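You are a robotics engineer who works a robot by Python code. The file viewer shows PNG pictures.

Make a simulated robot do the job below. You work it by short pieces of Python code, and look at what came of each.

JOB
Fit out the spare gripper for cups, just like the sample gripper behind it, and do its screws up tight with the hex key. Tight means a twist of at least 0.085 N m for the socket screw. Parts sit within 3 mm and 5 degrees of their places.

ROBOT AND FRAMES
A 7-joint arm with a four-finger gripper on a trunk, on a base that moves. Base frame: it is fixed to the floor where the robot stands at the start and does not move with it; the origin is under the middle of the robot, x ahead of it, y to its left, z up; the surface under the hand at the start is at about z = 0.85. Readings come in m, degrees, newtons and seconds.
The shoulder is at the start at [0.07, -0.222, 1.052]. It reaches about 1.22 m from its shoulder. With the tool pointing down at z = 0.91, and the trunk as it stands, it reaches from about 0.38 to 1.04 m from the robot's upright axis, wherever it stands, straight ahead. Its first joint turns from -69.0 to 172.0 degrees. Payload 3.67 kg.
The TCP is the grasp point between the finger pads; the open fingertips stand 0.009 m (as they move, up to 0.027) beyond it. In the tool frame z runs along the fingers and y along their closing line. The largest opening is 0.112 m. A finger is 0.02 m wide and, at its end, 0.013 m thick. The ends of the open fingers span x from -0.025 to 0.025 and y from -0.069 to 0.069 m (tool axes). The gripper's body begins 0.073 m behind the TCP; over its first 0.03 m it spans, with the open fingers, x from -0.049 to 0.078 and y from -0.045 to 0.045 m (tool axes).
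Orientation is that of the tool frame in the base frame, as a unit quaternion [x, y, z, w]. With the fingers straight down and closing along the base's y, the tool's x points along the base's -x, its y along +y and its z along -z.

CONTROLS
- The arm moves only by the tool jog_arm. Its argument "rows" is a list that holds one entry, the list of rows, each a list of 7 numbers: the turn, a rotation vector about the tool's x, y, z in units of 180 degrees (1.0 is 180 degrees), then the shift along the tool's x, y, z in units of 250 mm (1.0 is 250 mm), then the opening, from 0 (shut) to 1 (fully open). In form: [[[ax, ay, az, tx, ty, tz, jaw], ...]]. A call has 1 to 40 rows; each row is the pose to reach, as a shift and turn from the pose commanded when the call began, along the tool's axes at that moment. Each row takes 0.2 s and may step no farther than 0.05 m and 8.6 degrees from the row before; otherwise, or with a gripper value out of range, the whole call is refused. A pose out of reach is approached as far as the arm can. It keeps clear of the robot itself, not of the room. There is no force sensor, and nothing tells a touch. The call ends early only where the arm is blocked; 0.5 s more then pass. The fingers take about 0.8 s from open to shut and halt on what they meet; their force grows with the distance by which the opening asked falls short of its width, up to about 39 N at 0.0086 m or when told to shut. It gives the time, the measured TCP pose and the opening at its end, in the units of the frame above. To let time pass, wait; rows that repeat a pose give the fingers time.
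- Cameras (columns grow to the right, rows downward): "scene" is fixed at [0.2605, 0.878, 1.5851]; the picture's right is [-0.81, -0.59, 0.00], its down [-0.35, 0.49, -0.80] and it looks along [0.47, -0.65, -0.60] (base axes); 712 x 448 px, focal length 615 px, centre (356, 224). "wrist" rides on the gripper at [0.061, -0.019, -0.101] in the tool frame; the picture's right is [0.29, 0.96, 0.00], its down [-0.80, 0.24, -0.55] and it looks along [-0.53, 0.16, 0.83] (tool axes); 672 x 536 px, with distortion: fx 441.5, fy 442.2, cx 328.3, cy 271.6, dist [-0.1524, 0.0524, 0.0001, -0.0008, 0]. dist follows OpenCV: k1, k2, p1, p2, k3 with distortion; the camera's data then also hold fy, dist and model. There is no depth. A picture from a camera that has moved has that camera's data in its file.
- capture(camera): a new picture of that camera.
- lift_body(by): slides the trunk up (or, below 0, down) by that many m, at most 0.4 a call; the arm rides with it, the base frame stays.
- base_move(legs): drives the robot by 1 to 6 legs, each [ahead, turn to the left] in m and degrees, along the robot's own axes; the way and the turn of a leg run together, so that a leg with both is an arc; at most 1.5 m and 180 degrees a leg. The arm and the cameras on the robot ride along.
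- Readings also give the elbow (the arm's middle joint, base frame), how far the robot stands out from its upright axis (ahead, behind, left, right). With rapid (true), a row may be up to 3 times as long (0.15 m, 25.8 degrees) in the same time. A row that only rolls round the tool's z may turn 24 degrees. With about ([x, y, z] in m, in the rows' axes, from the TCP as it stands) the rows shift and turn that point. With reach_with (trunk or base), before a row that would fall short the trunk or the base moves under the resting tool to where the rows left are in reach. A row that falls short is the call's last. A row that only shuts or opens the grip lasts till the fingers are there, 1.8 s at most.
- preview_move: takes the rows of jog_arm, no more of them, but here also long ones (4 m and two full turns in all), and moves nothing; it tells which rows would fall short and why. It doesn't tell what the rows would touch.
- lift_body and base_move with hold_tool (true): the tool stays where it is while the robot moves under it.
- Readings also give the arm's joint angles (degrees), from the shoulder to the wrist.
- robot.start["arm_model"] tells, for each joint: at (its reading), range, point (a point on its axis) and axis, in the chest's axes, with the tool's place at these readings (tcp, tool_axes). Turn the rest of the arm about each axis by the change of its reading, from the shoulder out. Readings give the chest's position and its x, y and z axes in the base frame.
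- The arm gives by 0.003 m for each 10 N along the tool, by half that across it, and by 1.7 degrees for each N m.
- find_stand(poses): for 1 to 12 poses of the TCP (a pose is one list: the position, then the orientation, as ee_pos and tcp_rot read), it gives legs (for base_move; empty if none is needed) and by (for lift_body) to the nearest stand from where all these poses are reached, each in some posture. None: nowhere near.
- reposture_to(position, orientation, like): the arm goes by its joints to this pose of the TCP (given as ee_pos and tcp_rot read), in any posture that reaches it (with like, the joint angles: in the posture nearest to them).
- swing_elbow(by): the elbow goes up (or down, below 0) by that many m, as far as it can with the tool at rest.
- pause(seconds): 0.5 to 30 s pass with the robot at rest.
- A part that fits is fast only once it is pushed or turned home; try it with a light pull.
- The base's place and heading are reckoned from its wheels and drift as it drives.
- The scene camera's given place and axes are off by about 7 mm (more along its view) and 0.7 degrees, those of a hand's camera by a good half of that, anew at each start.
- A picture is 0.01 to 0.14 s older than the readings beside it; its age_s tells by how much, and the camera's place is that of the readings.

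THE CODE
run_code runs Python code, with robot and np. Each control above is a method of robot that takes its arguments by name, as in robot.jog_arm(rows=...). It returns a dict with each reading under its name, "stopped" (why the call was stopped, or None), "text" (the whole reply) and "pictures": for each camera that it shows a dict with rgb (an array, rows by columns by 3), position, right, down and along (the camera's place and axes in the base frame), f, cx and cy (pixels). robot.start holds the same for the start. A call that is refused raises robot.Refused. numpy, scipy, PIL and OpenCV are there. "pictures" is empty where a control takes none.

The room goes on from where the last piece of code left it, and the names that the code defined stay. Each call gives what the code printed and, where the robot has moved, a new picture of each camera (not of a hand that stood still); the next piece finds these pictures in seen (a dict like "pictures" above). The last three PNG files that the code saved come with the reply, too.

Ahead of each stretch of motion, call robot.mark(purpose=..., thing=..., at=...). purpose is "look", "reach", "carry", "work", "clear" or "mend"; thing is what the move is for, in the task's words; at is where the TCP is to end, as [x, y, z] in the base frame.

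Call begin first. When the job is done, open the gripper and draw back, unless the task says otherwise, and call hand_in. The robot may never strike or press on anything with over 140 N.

Request:
begin()

```text
The code runs in /workdir/runs/start0.
t: 0.0
ee_pos: [0.4392, 0.3109, 1.2168]
tcp_rot: [0.0, 1.0, 0.0, 0.0]
finger_gap: 0.1119
joint angles: [125.3, -2.7, 101.3, 90.9, 125.7, 97.1, -80.4]
elbow: [0.4887, -0.1587, 1.3585]
trunk travel left (down, up): [-0.5, 0.34]
robot x, y, heading: [-0.0009, 0.0003, 0.1]
stands out: [0.576, 0.28, 0.39, 0.3]
chest position: [0.0002, 0.0004, 1.0523]
chest axes: [[1.0, 0.0, -0.0002], [0.0, 1.0, 0.0001], [0.0002, -0.0001, 1.0]]
at 0 s; pictures: scene, wrist
```

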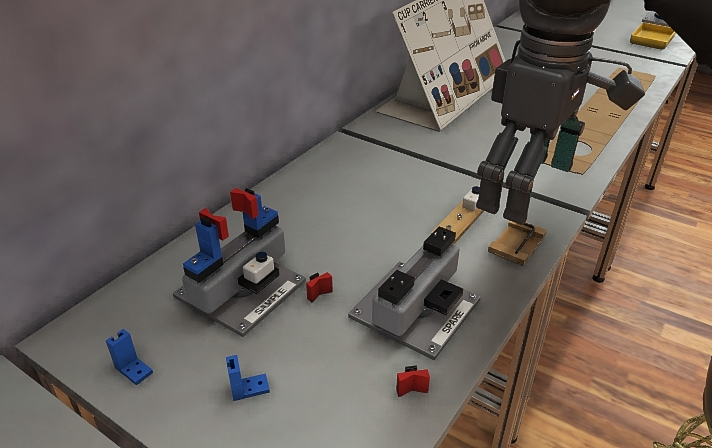

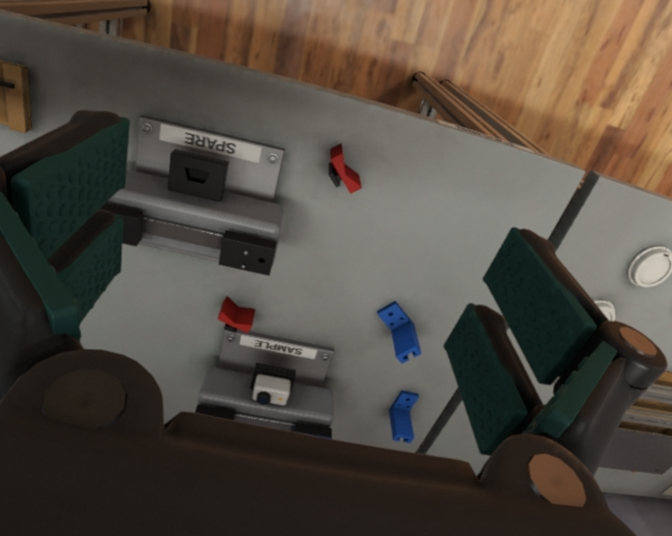

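```python
from PIL import Image
import cv2, os
print(robot.start.keys())
print({k:v for k,v in robot.start.items() if k not in('pictures',)})
for c,p in robot.start['pictures'].items():
    print(c,{k:(v if k!='rgb' else v.shape) for k,v in p.items()})
P0=robot.start['pictures']
def crop(img,box,s,name):
    im=Image.fromarray(img).crop(box); im=im.resize((int(im.width*s),int(im.height*s)),Image.BICUBIC); im.save(name)
crop(P0['scene']['rgb'],(160,170,350,350),6,'a.png')
crop(P0['scene']['rgb'],(340,170,560,410),5,'b.png')
crop(P0['scene']['rgb'],(90,310,290,420),6,'c.png')
```

```text
dict_keys(['stopped', 'text', 't', 'ee_pos', 'tcp_rot', 'finger_gap', 'joint angles', 'elbow', 'trunk travel left (down, up)', 'robot x, y, heading', 'stands out', 'chest position', 'chest axes', 'pictures', 'arm_model'])
{'stopped': None, 'text': 't: 0.0\nee_pos: [0.4392, 0.3109, 1.2168]\ntcp_rot: [0.0, 1.0, 0.0, 0.0]\nfinger_gap: 0.1119\njoint angles: [125.3, -2.7, 101.3, 90.9, 125.7, 97.1, -80.4]\nelbow: [0.4887, -0.1587, 1.3585]\ntrunk travel left (down, up): [-0.5, 0.34]\nrobot x, y, heading: [-0.0009, 0.0003, 0.1]\nstands out: [0.576, 0.28, 0.39, 0.3]\nchest position: [0.0002, 0.0004, 1.0523]\nchest axes: [[1.0, 0.0, -0.0002], [0.0, 1.0, 0.0001], [0.0002, -0.0001, 1.0]]', 't': 0.0, 'ee_pos': [0.4392, 0.3109, 1.2168], 'tcp_rot': [0.0, 1.0, 0.0, 0.0], 'finger_gap': 0.1119, 'joint angles': [125.3, -2.7, 101.3, 90.9, 125.7, 97.1, -80.4], 'elbow': [0.4887, -0.1587, 1.3585], 'trunk travel left (down, up)': [-0.5, 0.34], 'robot x, y, heading': [-0.0009, 0.0003, 0.1], 'stands out': [0.576, 0.28, 0.39, 0.3], 'chest position': [0.0002, 0.0004, 1.0523], 'chest axes': [[1.0, 0.0, -0.0002], [0.0, 1.0, 0.0001], [0.0002, -0.0001, 1.0]], 'arm_model': {'at': [125.32, -2.74, 101.31, 90.89, 125.69, 97.09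, -80.42], 'range': [[-66.0, 170.0], [-23.0, 147.0], [-147.0, 147.0], [2.0, 144.0], [-164.0, 164.0], [-115.0, 115.0], [-172.0, 172.0]], 'point': [[0.0698, -0.1361, 0.0001], [0.0698, -0.2214, 0.0001], [0.197, -0.214, 0.0902], [0.488, -0.1608, 0.3053], [0.4925, -0.0081, 0.3455], [0.4389, 0.3113, 0.3859], [0.4389, 0.3113, 0.3309]], 'axis': [[0.0, -1.0, 0.0001], [0.5783, 0.0, -0.8158], [0.8149, 0.0478, 0.5776], [-0.5594, -0.1958, 0.8054], [-0.1642, 0.9786, 0.1238], [-0.9862, -0.1654, -0.0008], [0.0008, 0.0004, -1.0]], 'slides': [False, False, False, False, False, False, False], 'tcp': [0.4391, 0.3114, 0.1644], 'tool_axes': [[-1.0, 0.001, -0.0008], [0.001, 1.0, 0.0004], [0.0008, 0.0004, -1.0]]}}
scene {'position': array([0.2605, 0.878 , 1.5851]), 'right': array([-0.8101, -0.5863,  0.    ]), 'down': array([-0.3538,  0.4888, -0.7974]), 'along': array([ 0.4675, -0.646 , -0.6034]), 'f': 615.4, 'cx': 356.0, 'cy': 224.0, 'age_s': 0.035, 'rgb': (448, 712, 3)}
wrist {'position': array([0.3779, 0.2934, 1.3161]), 'right': array([-0.2881,  0.9576,  0.    ]), 'down': array([0.7977, 0.24  , 0.5532]), 'along': array([ 0.5298,  0.1594, -0.833 ]), 'f': 441.5, 'cx': 328.3, 'cy': 271.6, 'fy': 442.2, 'dist': array([-1.524e-01,  5.240e-02,  1.000e-04, -8.000e-04,  0.000e+00]), 'model': 'radial', 'age_s': 0.047, 'rgb': (536, 672, 3)}
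at 0 s; pictures: a.png, b.png, c.png
```

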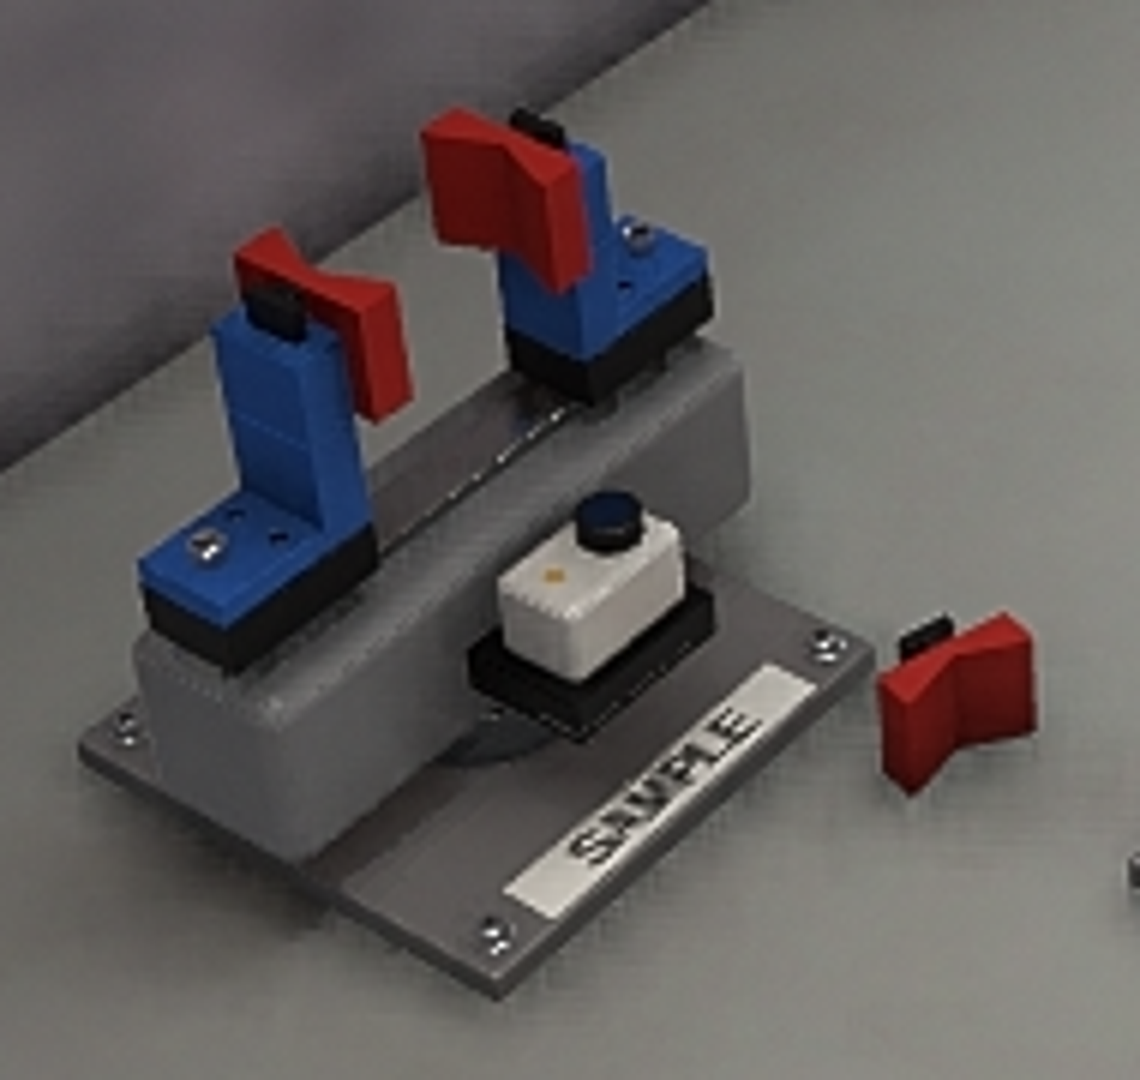

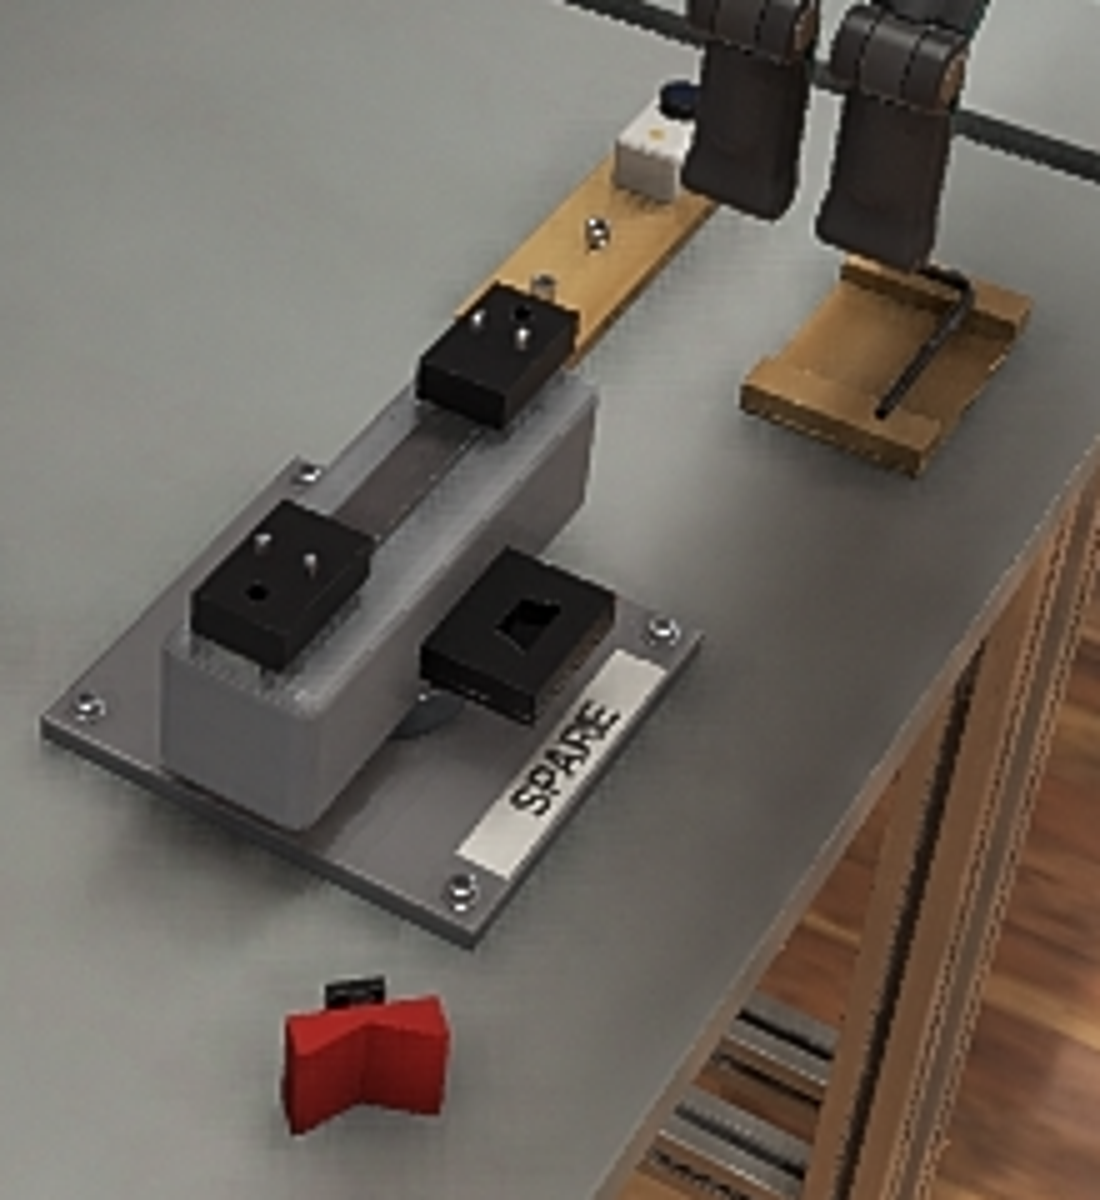

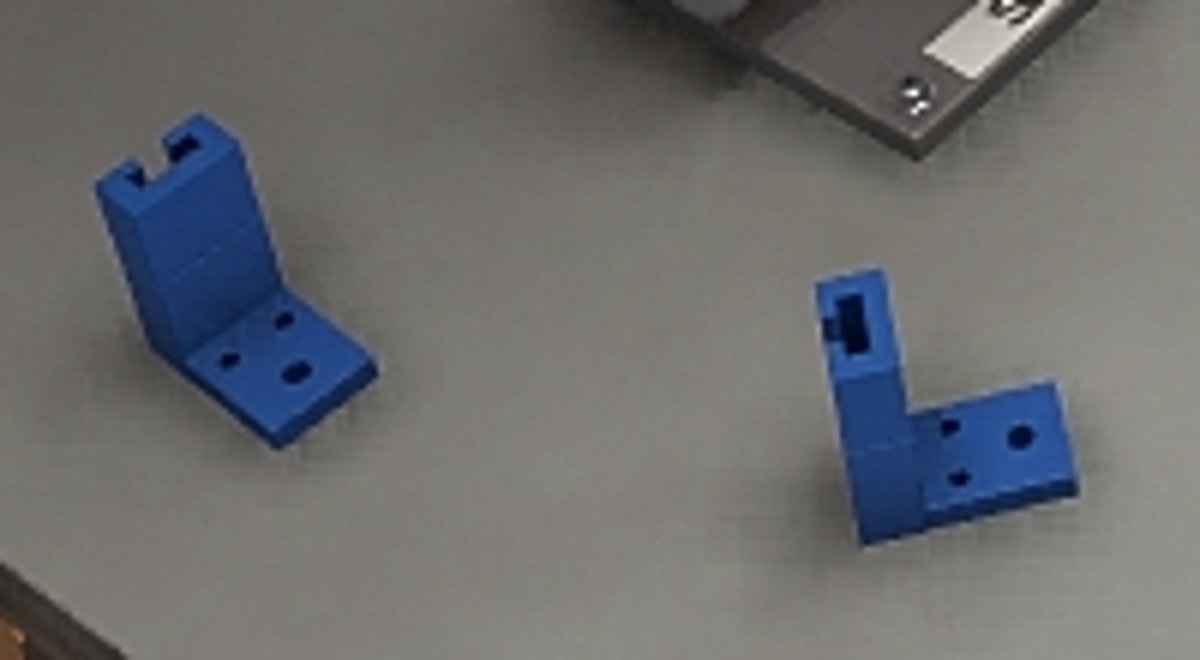

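```python
crop(P0['wrist']['rgb'],(100,100,380,290),4.5,'a.png')
crop(P0['wrist']['rgb'],(180,280,450,460),4.5,'b.png')
crop(P0['scene']['rgb'],(420,175,560,275),9,'c.png')
```

```text
at 0 s; pictures: a.png, b.png, c.png
```

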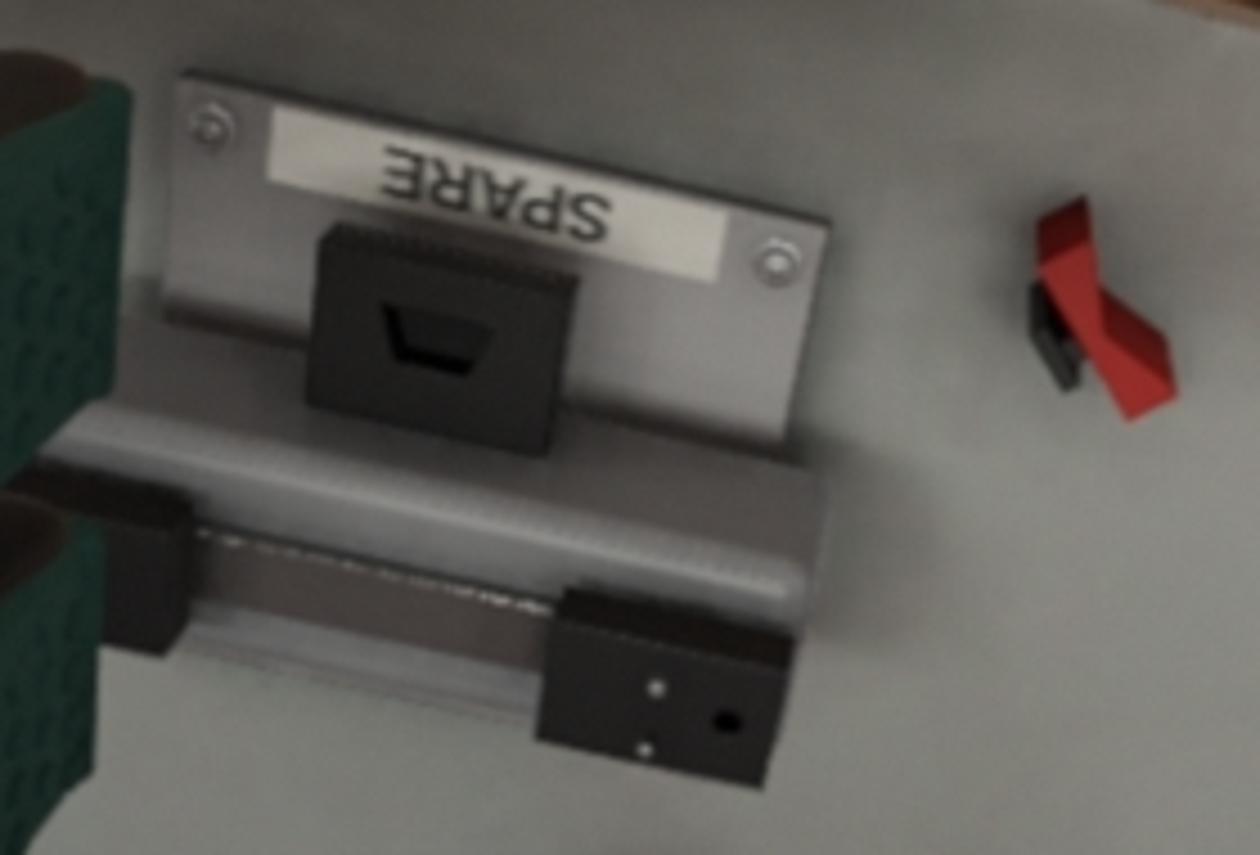

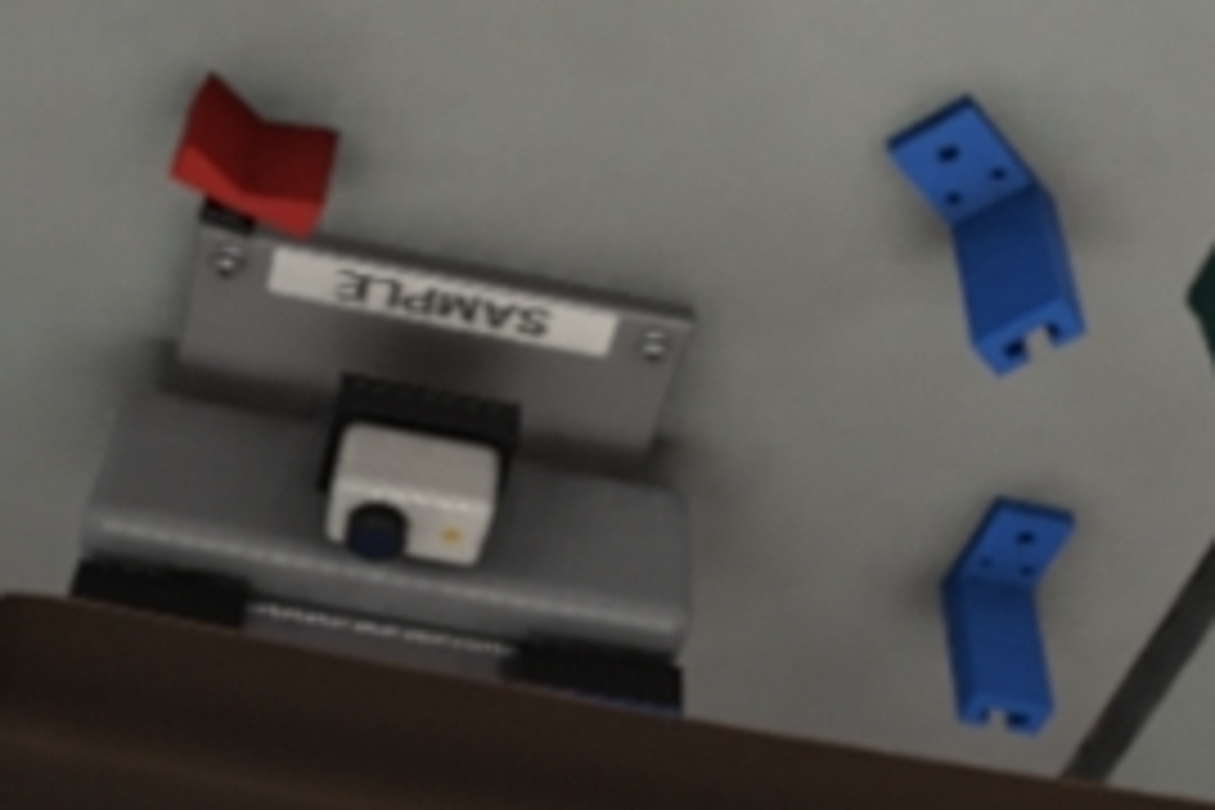

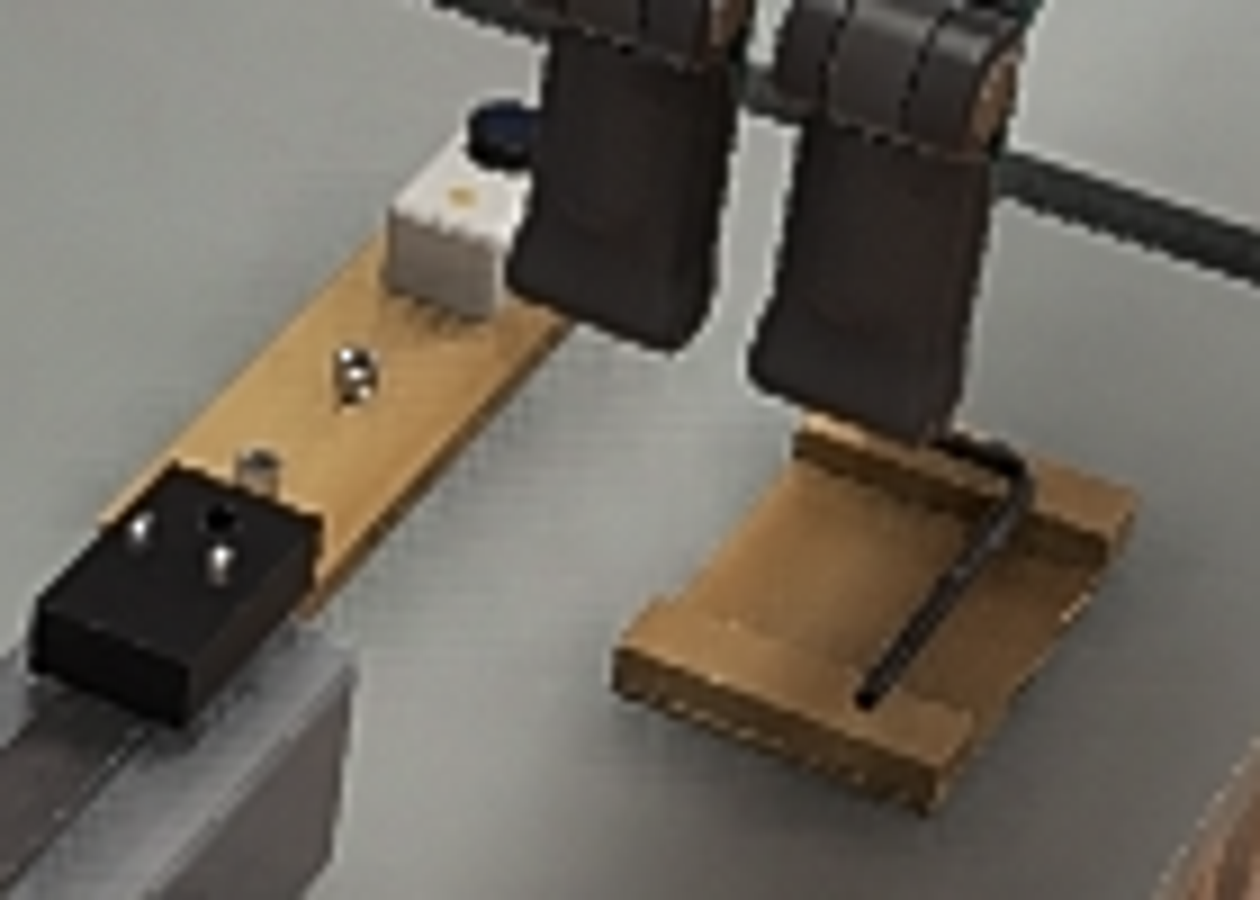

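```python
from scipy.spatial.transform import Rotation as Rot
from scipy.optimize import least_squares
np.set_printoptions(precision=4,suppress=True,linewidth=160)
def camR(p):
    R=np.array([p['right'],p['down'],p['along']],float).T
    U,S,Vt=np.linalg.svd(R); return U@Vt
def Kof(p): return np.array([[p['f'],0,p['cx']],[0,p.get('fy',p['f']),p['cy']],[0,0,1.]])
def proj(p,X):
    X=np.atleast_2d(np.array(X,float)); c=(X-p['position'])@camR(p)
    x=c[:,0]/c[:,2]; y=c[:,1]/c[:,2]
    if 'dist' in p:
        k1,k2,p1,p2,k3=p['dist']; r2=x*x+y*y; d=1+k1*r2+k2*r2*r2+k3*r2**3
        x,y=x*d+2*p1*x*y+p2*(r2+2*x*x), y*d+p1*(r2+2*y*y)+2*p2*x*y
    return np.c_[p['cx']+p['f']*x,p['cy']+p.get('fy',p['f'])*y]
def ray(p,uv):
    if 'dist' in p:
        n=cv2.undistortPointsIter(np.array([[uv]],float),Kof(p),np.array(p['dist'],float),None,None,(3,100,1e-10))[0,0]
    else: n=[(uv[0]-p['cx'])/p['f'],(uv[1]-p['cy'])/p['f']]
    d=camR(p)@np.array([n[0],n[1],1]); return d/np.linalg.norm(d)
def onz(p,uv,z):
    d=ray(p,uv); return p['position']+d*(z-p['position'][2])/d[2]
def tri(obs):
    A=np.zeros((3,3));b=np.zeros(3)
    for p,uv in obs:
        d=ray(p,uv);M=np.eye(3)-np.outer(d,d);A+=M;b+=M@p['position']
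    X=np.linalg.solve(A,b)
    return X,[ (proj(p,X)[0]-uv).round(1) for p,uv in obs]
S0=P0['scene'];W0=P0['wrist']
def c2(box,s,u,v): return (box[0]+(u+.5)/s-.5, box[1]+(v+.5)/s-.5)
sb=lambda u,v:c2((340,170),5,u,v); wa=lambda u,v:c2((100,100),4.5,u,v)
sa=lambda u,v:c2((160,170),6,u,v); wb=lambda u,v:c2((180,280),4.5,u,v); sc=lambda u,v:c2((90,310),6,u,v)
pairs={'spare bolt +y':(sb(461,887),wa(777,261)),'spare bolt -y':(sb(663,628),wa(211,126)),
'hole L':(sb(257,592),wa(727,721)),'pin near':(sb(311,561),wa(656,687)),'pin far':(sb(263,541),wa(645,749)),
'plate corner':(sb(474,932),wa(831,222)),
'samp bolt+y':(sa(495,933),wb(654,346)),'samp bolt-y':(sa(827,645),wb(226,261)),
'samp led':(sa(555,575),wb(452,535)),'lens':(sa(610,510),wb(376,537)),
'f1 hole':(sc(1020,437),wb(948,153)),'f1 p1':(sc(950,427),wb(953,198)),'f1 p2':(sc(959,478),wb(998,174)),
'f2 hole':(sc(296,372),wb(1025,538)),'f2 p1':(sc(284,320),wb(987,563)),'f2 p2':(sc(229,359),wb(1027,570)),
}
for k,(a,b) in pairs.items(): print(k,*tri([(S0,a),(W0,b)]))
s9=lambda u,v:c2((420,175),9,u,v)
for k,uv,z in [('screwA',s9(258,465),.87),('screwB',s9(355,365),.87),('camled',s9(462,196),.885),('keytip',s9(865,700),.867),('keybend',s9(1025,470),.867),('keyshort',s9(930,438),.867)]:
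    print(k,onz(S0,uv,z))
```

```text
spare bolt +y [0.5473 0.2809 0.8514] [array([-0.5, -0.4]), array([ 0.2, -0.9])]
spare bolt -y [0.5489 0.1435 0.8558] [array([-0.7, -0.5]), array([ 0.3, -1.4])]
hole L [0.6165 0.2964 0.95  ] [array([-0., -0.]), array([ 0., -0.])]
pin near [0.6083 0.28   0.9553] [array([-0.2, -0.3]), array([ 0.2, -0.5])]
pin far [0.6251 0.2806 0.9549] [array([-0.1, -0.2]), array([ 0.1, -0.3])]
plate corner [0.536  0.2911 0.8472] [array([-0.3, -0.3]), array([ 0.1, -0.6])]
samp bolt+y [0.8194 0.4208 0.8499] [array([0.3, 0.5]), array([-0.2,  0.5])]
samp bolt-y [0.8206 0.2809 0.8524] [array([0.1, 0.1]), array([-0.1,  0.2])]
samp led [0.8396 0.3646 0.9273] [array([0.4, 0.9]), array([-0.5,  1.1])]
lens [0.8391 0.3421 0.9347] [array([0.5, 1.1]), array([-0.6,  1.4])]
f1 hole [0.7211 0.4856 0.8437] [array([0.3, 0.4]), array([-0.2,  0.5])]
f1 p1 [0.7372 0.4937 0.8439] [array([0.3, 0.4]), array([-0.2,  0.5])]
f1 p2 [0.7245 0.5036 0.8438] [array([0.3, 0.5]), array([-0.2,  0.6])]
f2 hole [0.8813 0.5786 0.8442] [array([0.6, 1.1]), array([-0.4,  1.1])]
f2 p1 [0.8968 0.57   0.8451] [array([0.5, 1. ]), array([-0.4,  1. ])]
f2 p2 [0.8976 0.5862 0.8446] [array([0.7, 1.3]), array([-0.4,  1.3])]
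screwA [0.6672 0.0145 0.87  ]
screwB [ 0.6677 -0.0296  0.87  ]
camled [ 0.6703 -0.081   0.885 ]
keytip [0.5309 0.0079 0.867 ]
keybend [ 0.5354 -0.0836  0.867 ]
keyshort [ 0.5565 -0.0823  0.867 ]
at 0 s; pictures: none, as the robot has not moved
```

```python
for uv in [(455,420),(590,215),(17,347),(340,131),(110,447)]: print('edge',onz(S0,uv,0.84))
print('pads',tri([(S0,sb(440,998)),(W0,wa(1130,420))]),tri([(S0,sb(288,1018)),(W0,wa(1040,272))]))
print('pad b',tri([(S0,sa(880,680)),(W0,wb(307,237))]),tri([(S0,sa(1008,613)),(W0,wb(172,175))]))
print('f1 top',tri([(S0,sc(815,283)),(W0,wb(1000,375))]),tri([(S0,sc(833,378)),(W0,wb(1083,330))]))
print('socket corners',[tri([(S0,sb(*a)),(W0,wa(*b))]) for a,b in [((532,695),(575,292)),((615,590),(322,243)),((508,548),(306,404)),((422,645),(548,456))]])
AM=robot.start['arm_model']
JA=np.radians(AM['at']);JP=np.array(AM['point']);JX=np.array(AM['axis']);JX/=np.linalg.norm(JX,axis=1)[:,None];JR=np.radians(AM['range'])
TR0=Rot.from_matrix(np.array(AM['tool_axes']).T).as_matrix()
def fk(q,allp=False):
    R=np.eye(3);t=np.zeros(3);pts=[]
    for i in range(7):
        pts.append(R@JP[i]+t)
        Ri=Rot.from_rotvec(JX[i]*(q[i]-JA[i])).as_matrix()
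        t=t+R@(JP[i]-Ri@JP[i]);R=R@Ri
    if allp: return R@np.array(AM['tcp'])+t,R@TR0,np.array(pts)
    return R@np.array(AM['tcp'])+t,R@TR0
def Rdown(yaw):
    # tool down, tool x (camera side) pointing to azimuth yaw
    c,s=np.cos(np.radians(yaw)),np.sin(np.radians(yaw))
    x=np.array([c,s,0]);z=np.array([0,0,-1.]);return np.array([x,np.cross(z,x),z]).T
def quat(R): return Rot.from_matrix(R).as_quat()
poses=[[0.90,0.578,0.92]+list(quat(Rdown(90))),[0.74,0.5,0.92]+list(quat(Rdown(130))),[0.67,-0.09,0.9]+list(quat(Rdown(90))),[0.533,-0.05,0.89]+list(quat(Rdown(90))),[0.616,0.13,1.09]+list(quat(Rdown(180))),[0.616,0.296,1.09]+list(quat(Rdown(180))),[0.53,0.36,0.89]+list(quat(Rdown(180)))]
print(robot.find_stand(poses=[[float(x) for x in p] for p in poses]))
```

```text
edge [0.4556 0.3699 0.84  ]
edge [ 0.4678 -0.2251  0.84  ]
edge [1.084  0.6579 0.84  ]
edge [ 1.0968 -0.2092  0.84  ]
edge [0.8142 0.6822 0.84  ]
pads (array([0.5228, 0.3645, 0.9126]), [array([-8.3, -7.5]), array([  4.8, -15. ])]) (array([0.5535, 0.3464, 0.8349]), [array([7.8, 5.6]), array([-2.3, 12.4])])
pad b (array([0.7804, 0.3031, 0.8768]), [array([0. , 0.1]), array([-0. ,  0.1])]) (array([0.7673, 0.2611, 0.8785]), [array([0.1, 0.1]), array([-0.1,  0.1])])
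f1 top (array([0.7577, 0.5099, 0.8978]), [array([0.6, 0.9]), array([-0.4,  1.1])]) (array([0.7346, 0.527 , 0.8966]), [array([0.6, 0.8]), array([-0.3,  1. ])])
socket corners [(array([0.5486, 0.2412, 0.902 ]), [array([-0.1, -0.1]), array([ 0.1, -0.3])]), (array([0.5502, 0.186 , 0.9048]), [array([-0.6, -0.5]), array([ 0.3, -1.3])]), (array([0.5895, 0.1865, 0.903 ]), [array([-0.8, -0.8]), array([ 0.5, -1.7])]), (array([0.5882, 0.2423, 0.9025]), [array([-0.4, -0.4]), array([ 0.2, -0.8])])]
{'stopped': None, 'text': 'legs: [[0.0, 68.2], [0.4039, 0.0], [0.0, -68.2]]\nby: -0.1', 'legs': [[0.0, 68.2], [0.4039, 0.0], [0.0, -68.2]], 'by': -0.1, 'pictures': {}}
at 0 s; pictures: scene, wrist
```

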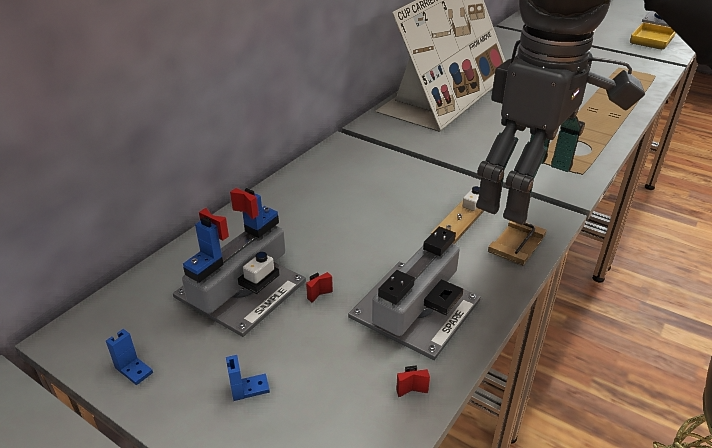

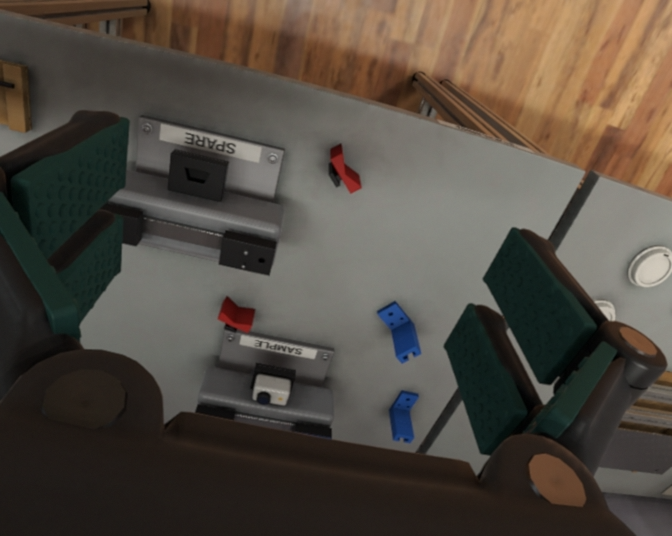

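```python
from scipy.spatial.transform import Slerp
import pickle
class St: pass
st=St(); st.p=np.array(robot.start['ee_pos'],float); st.R=Rot.from_quat(robot.start['tcp_rot']).as_matrix(); st.j=1.0; st.last=robot.start
PIC={}  # name -> picture with tcp pose
def keep(name,r,cam='wrist'):
    p=dict(r['pictures'][cam]); p['tp']=np.array(r['ee_pos']); p['tR']=Rot.from_quat(r['tcp_rot']).as_matrix(); p['gap']=r['finger_gap']; p['cp']=st.p.copy(); p['cR']=st.R.copy(); p['q']=np.array(r['joint angles'])
    PIC[name]=p; return p
keep('w0',robot.start); keep('s0',robot.start,'scene')
def rows_of(poses):
    out=[]
    for p,R,j in poses:
        rv=Rot.from_matrix(st.R.T@R).as_rotvec()/np.pi; t=st.R.T@(np.array(p)-st.p)/0.25
        out.append([float(x) for x in (*rv,*t,np.clip(j,0,1))])
    return out
def path(wps,v=0.04,w=8.0,blend=0.04,ease=True):
    """wps: list of (p,R,jaw); returns poses on a smooth path, corners rounded"""
    W=[(st.p,st.R,st.j)]+[(np.array(p,float),R,j) for p,R,j in wps]
    cost=[max(np.linalg.norm(b[0]-a[0])/v,np.degrees(Rot.from_matrix(a[1].T@b[1]).magnitude())/w,abs(b[2]-a[2])/0.3,1e-6) for a,b in zip(W,W[1:])]
    s=np.r_[0,np.cumsum(cost)]; T=s[-1]
    sl=Slerp(s,Rot.from_matrix([x[1] for x in W])); Ps=np.array([x[0] for x in W]); Js=[x[2] for x in W]
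    lin=lambda u:np.array([np.interp(u,s,Ps[:,k]) for k in range(3)])
    def pos(u):
        for i in range(1,len(W)-1):
            la=np.linalg.norm(Ps[i]-Ps[i-1]);lb=np.linalg.norm(Ps[i+1]-Ps[i])
            if la<1e-6 or lb<1e-6 or blend<=0: continue
            da=cost[i-1]*min(.5,blend/la);db=cost[i]*min(.5,blend/lb)
            if s[i]-da<u<s[i]+db:
                t=.5*(u-s[i]+da)/da if u<s[i] else .5+.5*(u-s[i])/db
                return (1-t)**2*lin(s[i]-da)+2*t*(1-t)*Ps[i]+t*t*lin(s[i]+db)
        return lin(u)
    n=int(np.ceil(T+(1.0 if ease and T>1 else 0)-1e-9)); n=max(n,1)
    wts=np.ones(n)
    if ease and n>=3: wts[0]=wts[-1]=.5
    us=np.minimum(np.cumsum(wts)/wts.sum()*T,T)
    return [(pos(u),sl(u).as_matrix(),float(np.interp(u,s,Js))) for u in us]
def report(r):
    Rm=Rot.from_quat(r['tcp_rot']).as_matrix()
    print('t',r['t'],'stop',r['stopped'],'ee',np.array(r['ee_pos']),'err mm',((np.array(r['ee_pos'])-st.p)*1e3).round(1),'rot err',np.degrees(Rot.from_matrix(Rm@st.R.T).as_rotvec()).round(2),'gap',r['finger_gap'],'q',r['joint angles'],'chest z',r['chest position'][2])
def run(poses,name=None,**kw):
    r=None
    for i in range(0,len(poses),40):
        ch=poses[i:i+40]
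        r=robot.jog_arm(rows=[rows_of(ch)],**kw); st.p,st.R,st.j=np.array(ch[-1][0],float),ch[-1][1],ch[-1][2]; st.last=r
        if r['stopped']: print(r['text']); break
    report(r)
    if name: snap(name)
    return r
def snap(name):
    r=robot.capture(camera='wrist'); r2=dict(st.last); r2.update({k:v for k,v in r.items() if v is not None}); keep('w'+name,r2)
    r=robot.capture(camera='scene'); r2=dict(st.last); r2.update({k:v for k,v in r.items() if v is not None}); keep('s'+name,r2,'scene')
def prev(poses): 
    print(robot.preview_move(rows=[rows_of(poses)])['text'])
def mark(pu,th,at): robot.mark(purpose=pu,thing=th,at=[float(x) for x in at])
prev([((0.53,0.17,1.10),Rdown(180),1),((0.63,-0.07,1.0),Rdown(180),1),((0.655,-0.09,0.9),Rdown(180),1)])
mark('reach','camera',(0.66,-0.09,0.885))
r=run(path([((0.53,0.17,1.10),Rdown(180),1)]),'1')
print(r['text']); print(r['pictures'].keys())
```

```text
every row is in reach
t 1.9 stop None ee [0.5293 0.171  1.0988] err mm [-0.7  1.  -1.2] rot err [ 0.11 -0.    0.  ] gap 0.1119 q [116.0, 13.9, 94.6, 106.1, 117.2, 92.8, -85.9] chest z 1.0523
t: 1.9
ee_pos: [0.5293, 0.171, 1.0988]
tcp_rot: [0.0, 1.0, 0.001, 0.0]
finger_gap: 0.1119
joint angles: [116.0, 13.9, 94.6, 106.1, 117.2, 92.8, -85.9]
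elbow: [0.5293, -0.3107, 1.2813]
joints allow a turn about the tool's z of: [290.0, -90.0]
trunk travel left (down, up): [-0.5, 0.34]
robot x, y, heading: [-0.0009, 0.0003, 0.1]
stands out: [0.624, 0.28, 0.3, 0.377]
chest position: [0.0002, 0.0003, 1.0523]
chest axes: [[1.0, 0.0002, -0.0002], [-0.0002, 1.0, 0.0001], [0.0002, -0.0001, 1.0]]
dict_keys([])
at 2 s; pictures: scene, wrist
```

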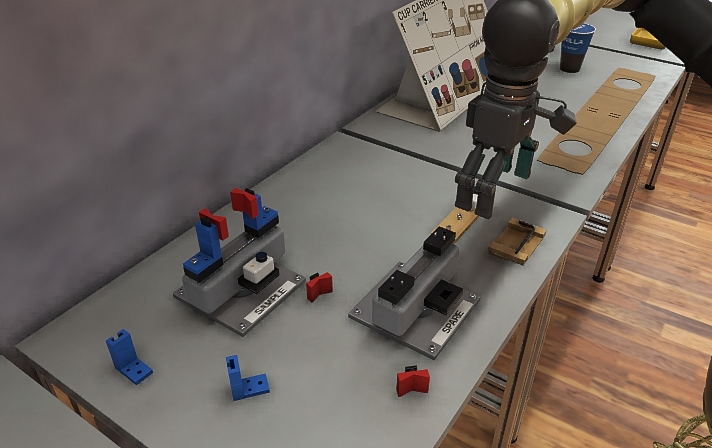

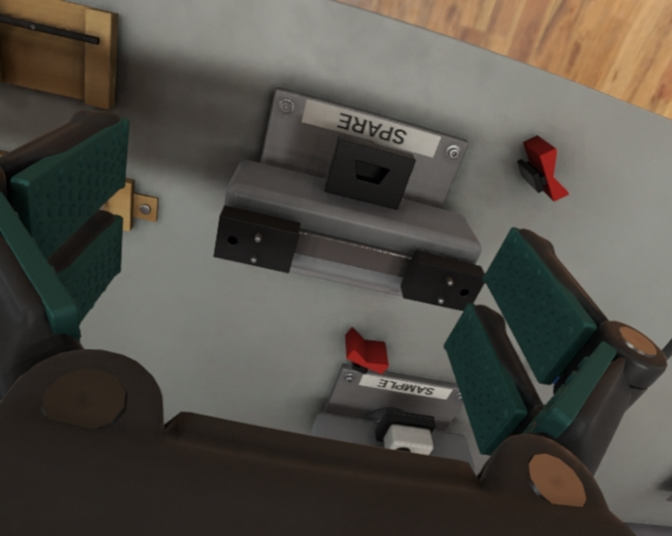

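```python
r=robot.capture(camera='wrist'); print(r['text']); print({k:v for k,v in r['pictures']['wrist'].items() if k!='rgb'})
print(fk(np.radians(st.last['joint angles']))[0]+st.last['chest position'])
def grid(name,box,s,out,step=10,gamma=1.0,pts=None,lines=None):
    from PIL import ImageDraw
    img=PIC[name]['rgb'] if isinstance(name,str) else name
    if gamma!=1: img=(255*(img/255.)**gamma).astype(np.uint8)
    im=Image.fromarray(img).crop(box); im=im.resize((int(im.width*s),int(im.height*s)),Image.BICUBIC); d=ImageDraw.Draw(im)
    f=lambda u,v:((u-box[0]+.5)*s-.5,(v-box[1]+.5)*s-.5)
    if step:
        for u in range((box[0]//step+1)*step,box[2],step):
            x=f(u,0)[0]; d.line([(x,0),(x,8)],fill=(255,255,0)); d.text((x+2,8),str(u),fill=(255,255,0))
        for v in range((box[1]//step+1)*step,box[3],step):
            y=f(0,v)[1]; d.line([(0,y),(8,y)],fill=(255,255,0)); d.text((10,y-5),str(v),fill=(255,255,0))
    if pts is not None:
        for u,v in pts:
            x,y=f(u,v); d.line([(x-5,y),(x+5,y)],fill=(0,255,0)); d.line([(x,y-5),(x,y+5)],fill=(0,255,0))
    if lines is not None:
        for L in lines: d.line([f(*q) for q in L],fill=(0,255,0))
    im.save(out)
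grid('w1',(205,80,495,320),4.5,'a.png',20,0.7)
grid('s1',(480,210,555,272),14,'b.png',10,0.7)
grid('w1',(0,0,170,240),5,'c.png',20,0.7)
```

```text
taken
{'position': array([0.4675, 0.1509, 1.1997]), 'right': array([-0.2875,  0.9578,  0.0025]), 'down': array([0.7976, 0.238 , 0.5542]), 'along': array([ 0.5301,  0.1614, -0.8324]), 'f': 441.5, 'cx': 328.3, 'cy': 271.6, 'fy': 442.2, 'dist': array([-0.1524,  0.0524,  0.0001, -0.0008,  0.    ]), 'model': 'radial', 'age_s': 0.035}
[0.53   0.1696 1.1004]
at 2 s; pictures: a.png, b.png, c.png
```

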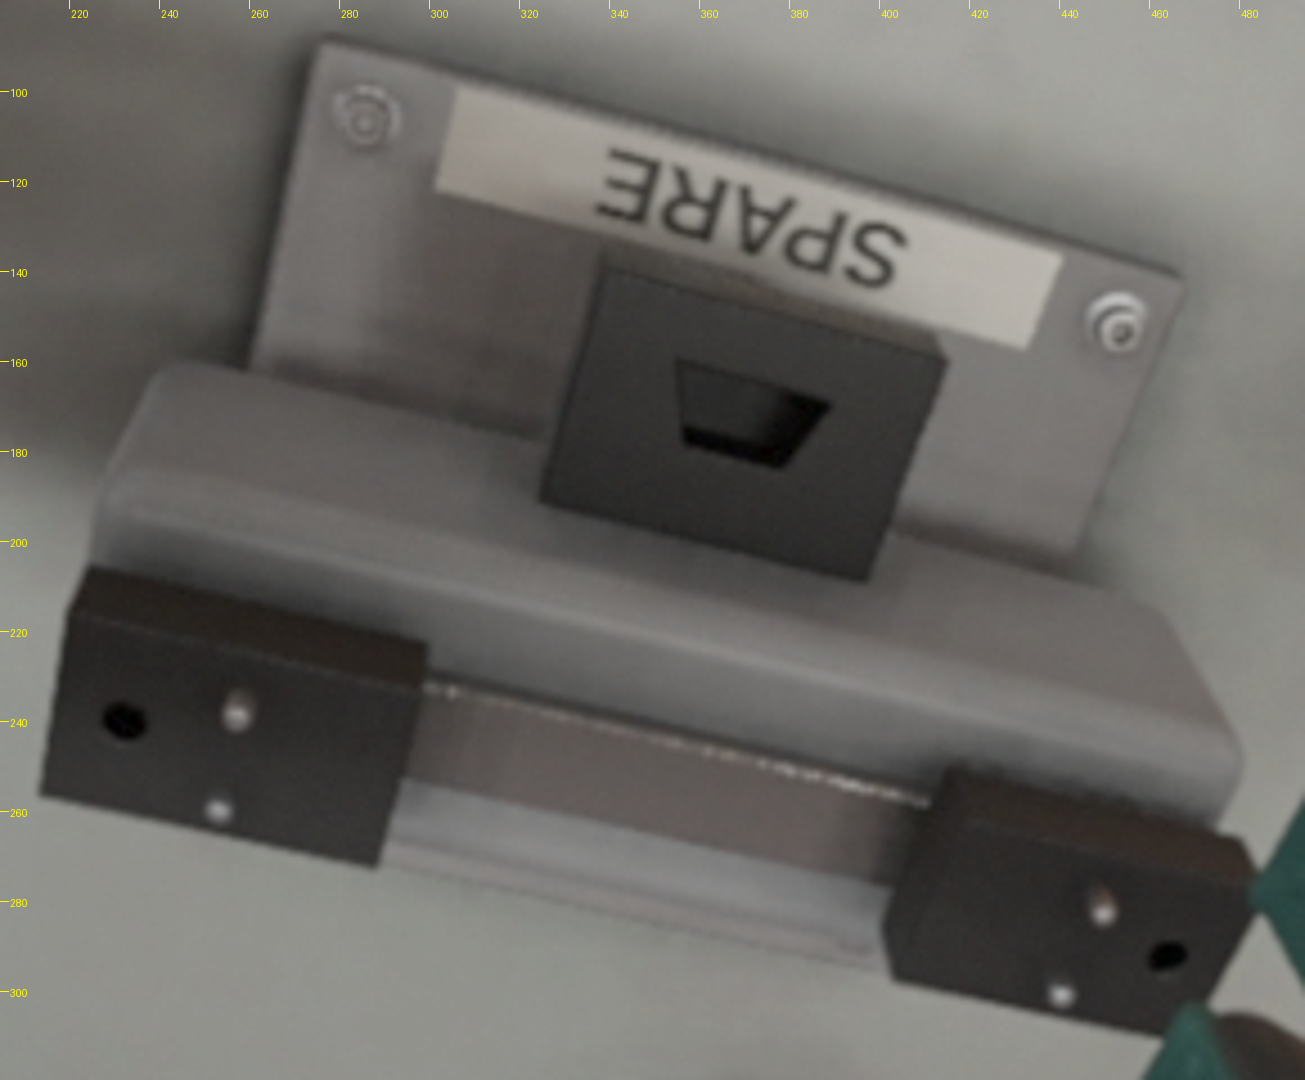

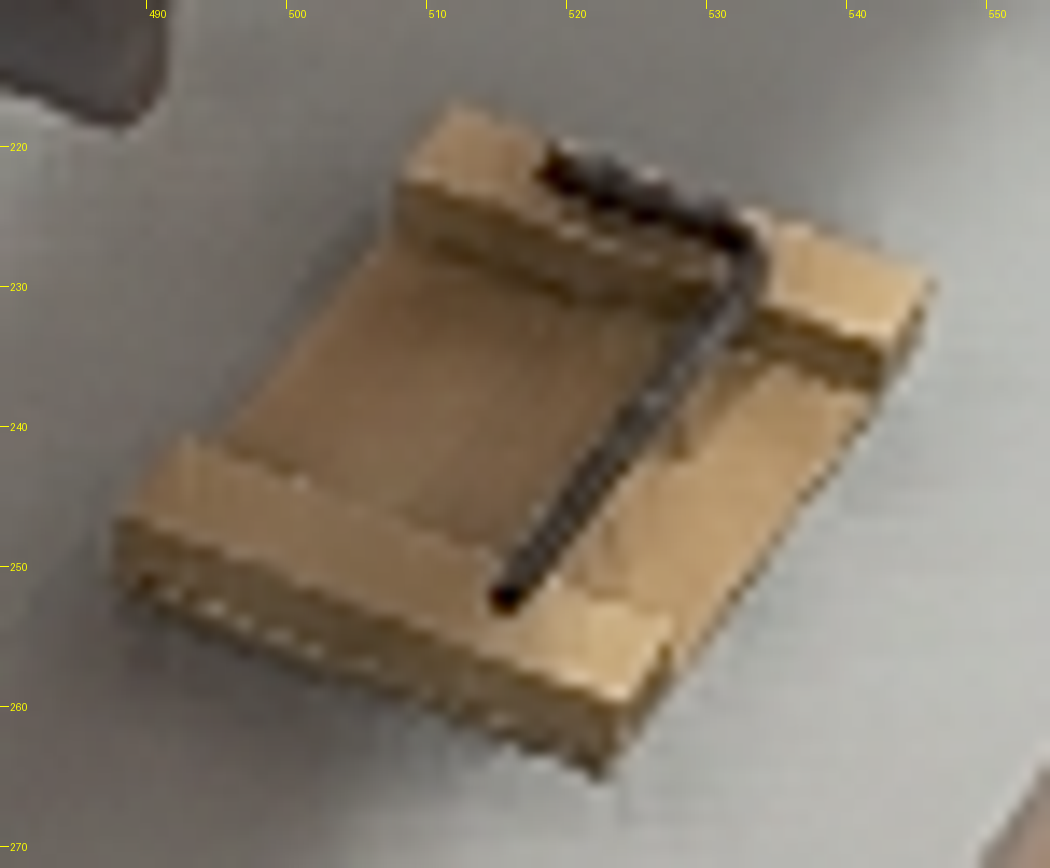

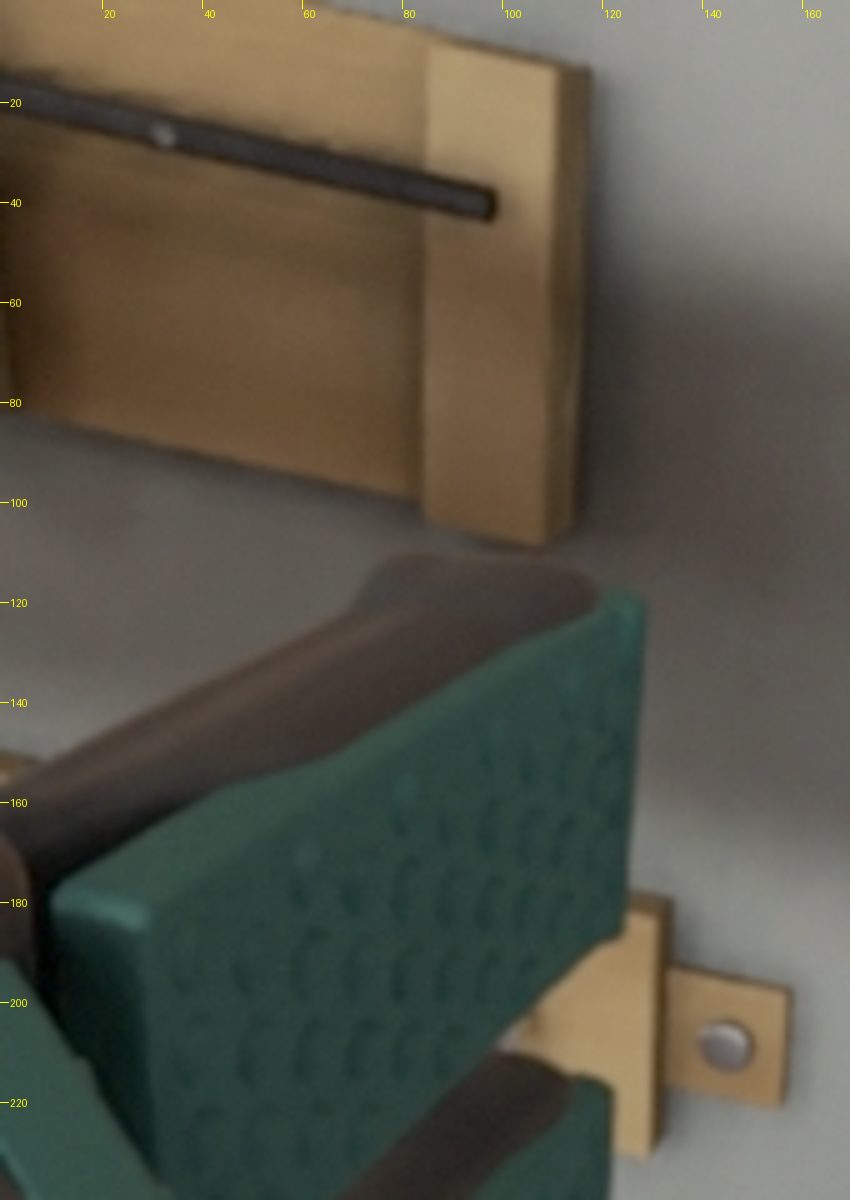

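```python
def report(r):
    Rm=Rot.from_quat(r['tcp_rot']).as_matrix()
    pf,Rf=fkw(r)
    print('t',r['t'],'stop',r['stopped'],'cmd',st.p,'ee-cmd',((np.array(r['ee_pos'])-st.p)*1e3).round(1),'fk-cmd',((pf-st.p)*1e3).round(1),'rot',np.degrees(Rot.from_matrix(Rm@st.R.T).as_rotvec()).round(2),'fkrot',np.degrees(Rot.from_matrix(Rf@st.R.T).as_rotvec()).round(2),'gap',r['finger_gap'],'q',r['joint angles'],'chest',r['chest position'],r.get("joints allow a turn about the tool's z of"))
def fkw(r):
    p,R=fk(np.radians(r['joint angles'])); C=Rot.from_matrix(np.array(r['chest axes']).T).as_matrix()
    return C@p+np.array(r['chest position']),C@R
r=run(path([((0.575,-0.04,1.01),Rdown(180),1)]),'2')
```

```text
t 3.7 stop None cmd [ 0.575 -0.04   1.01 ] ee-cmd [ 0.2 -0.4  0.5] fk-cmd [ 0.2 -0.   1.6] rot [ 0.23 -0.    0.  ] fkrot [ 0.18 -0.08 -0.  ] gap 0.1119 q [110.0, 37.8, 89.7, 119.8, 109.6, 92.3, -97.6] chest [0.0002, 0.0002, 1.052] [310.0, -80.0]
at 4 s; pictures: scene, wrist
```

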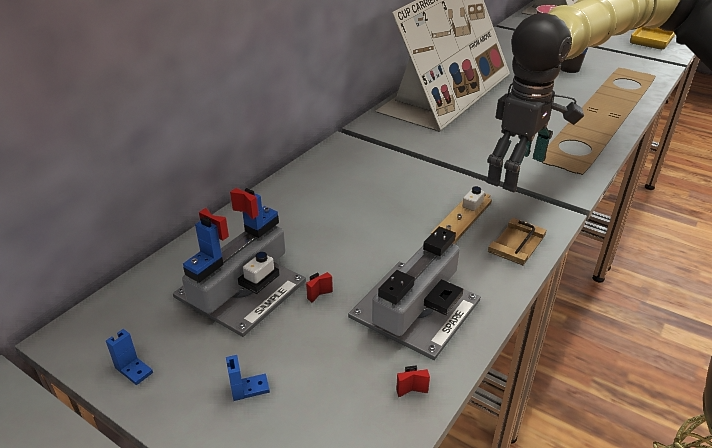

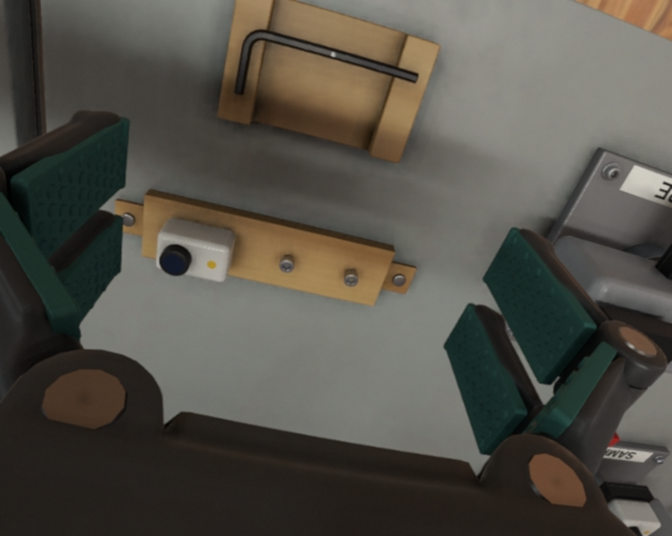

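```python
grid('w2',(210,0,450,170),5.5,'a.png',20,0.7)
grid('w2',(110,180,425,312),4.5,'b.png',20,0.8)
grid('s2',(420,180,500,260),13,'c.png',10,0.8)
```

```text
at 4 s; pictures: a.png, b.png, c.png
```

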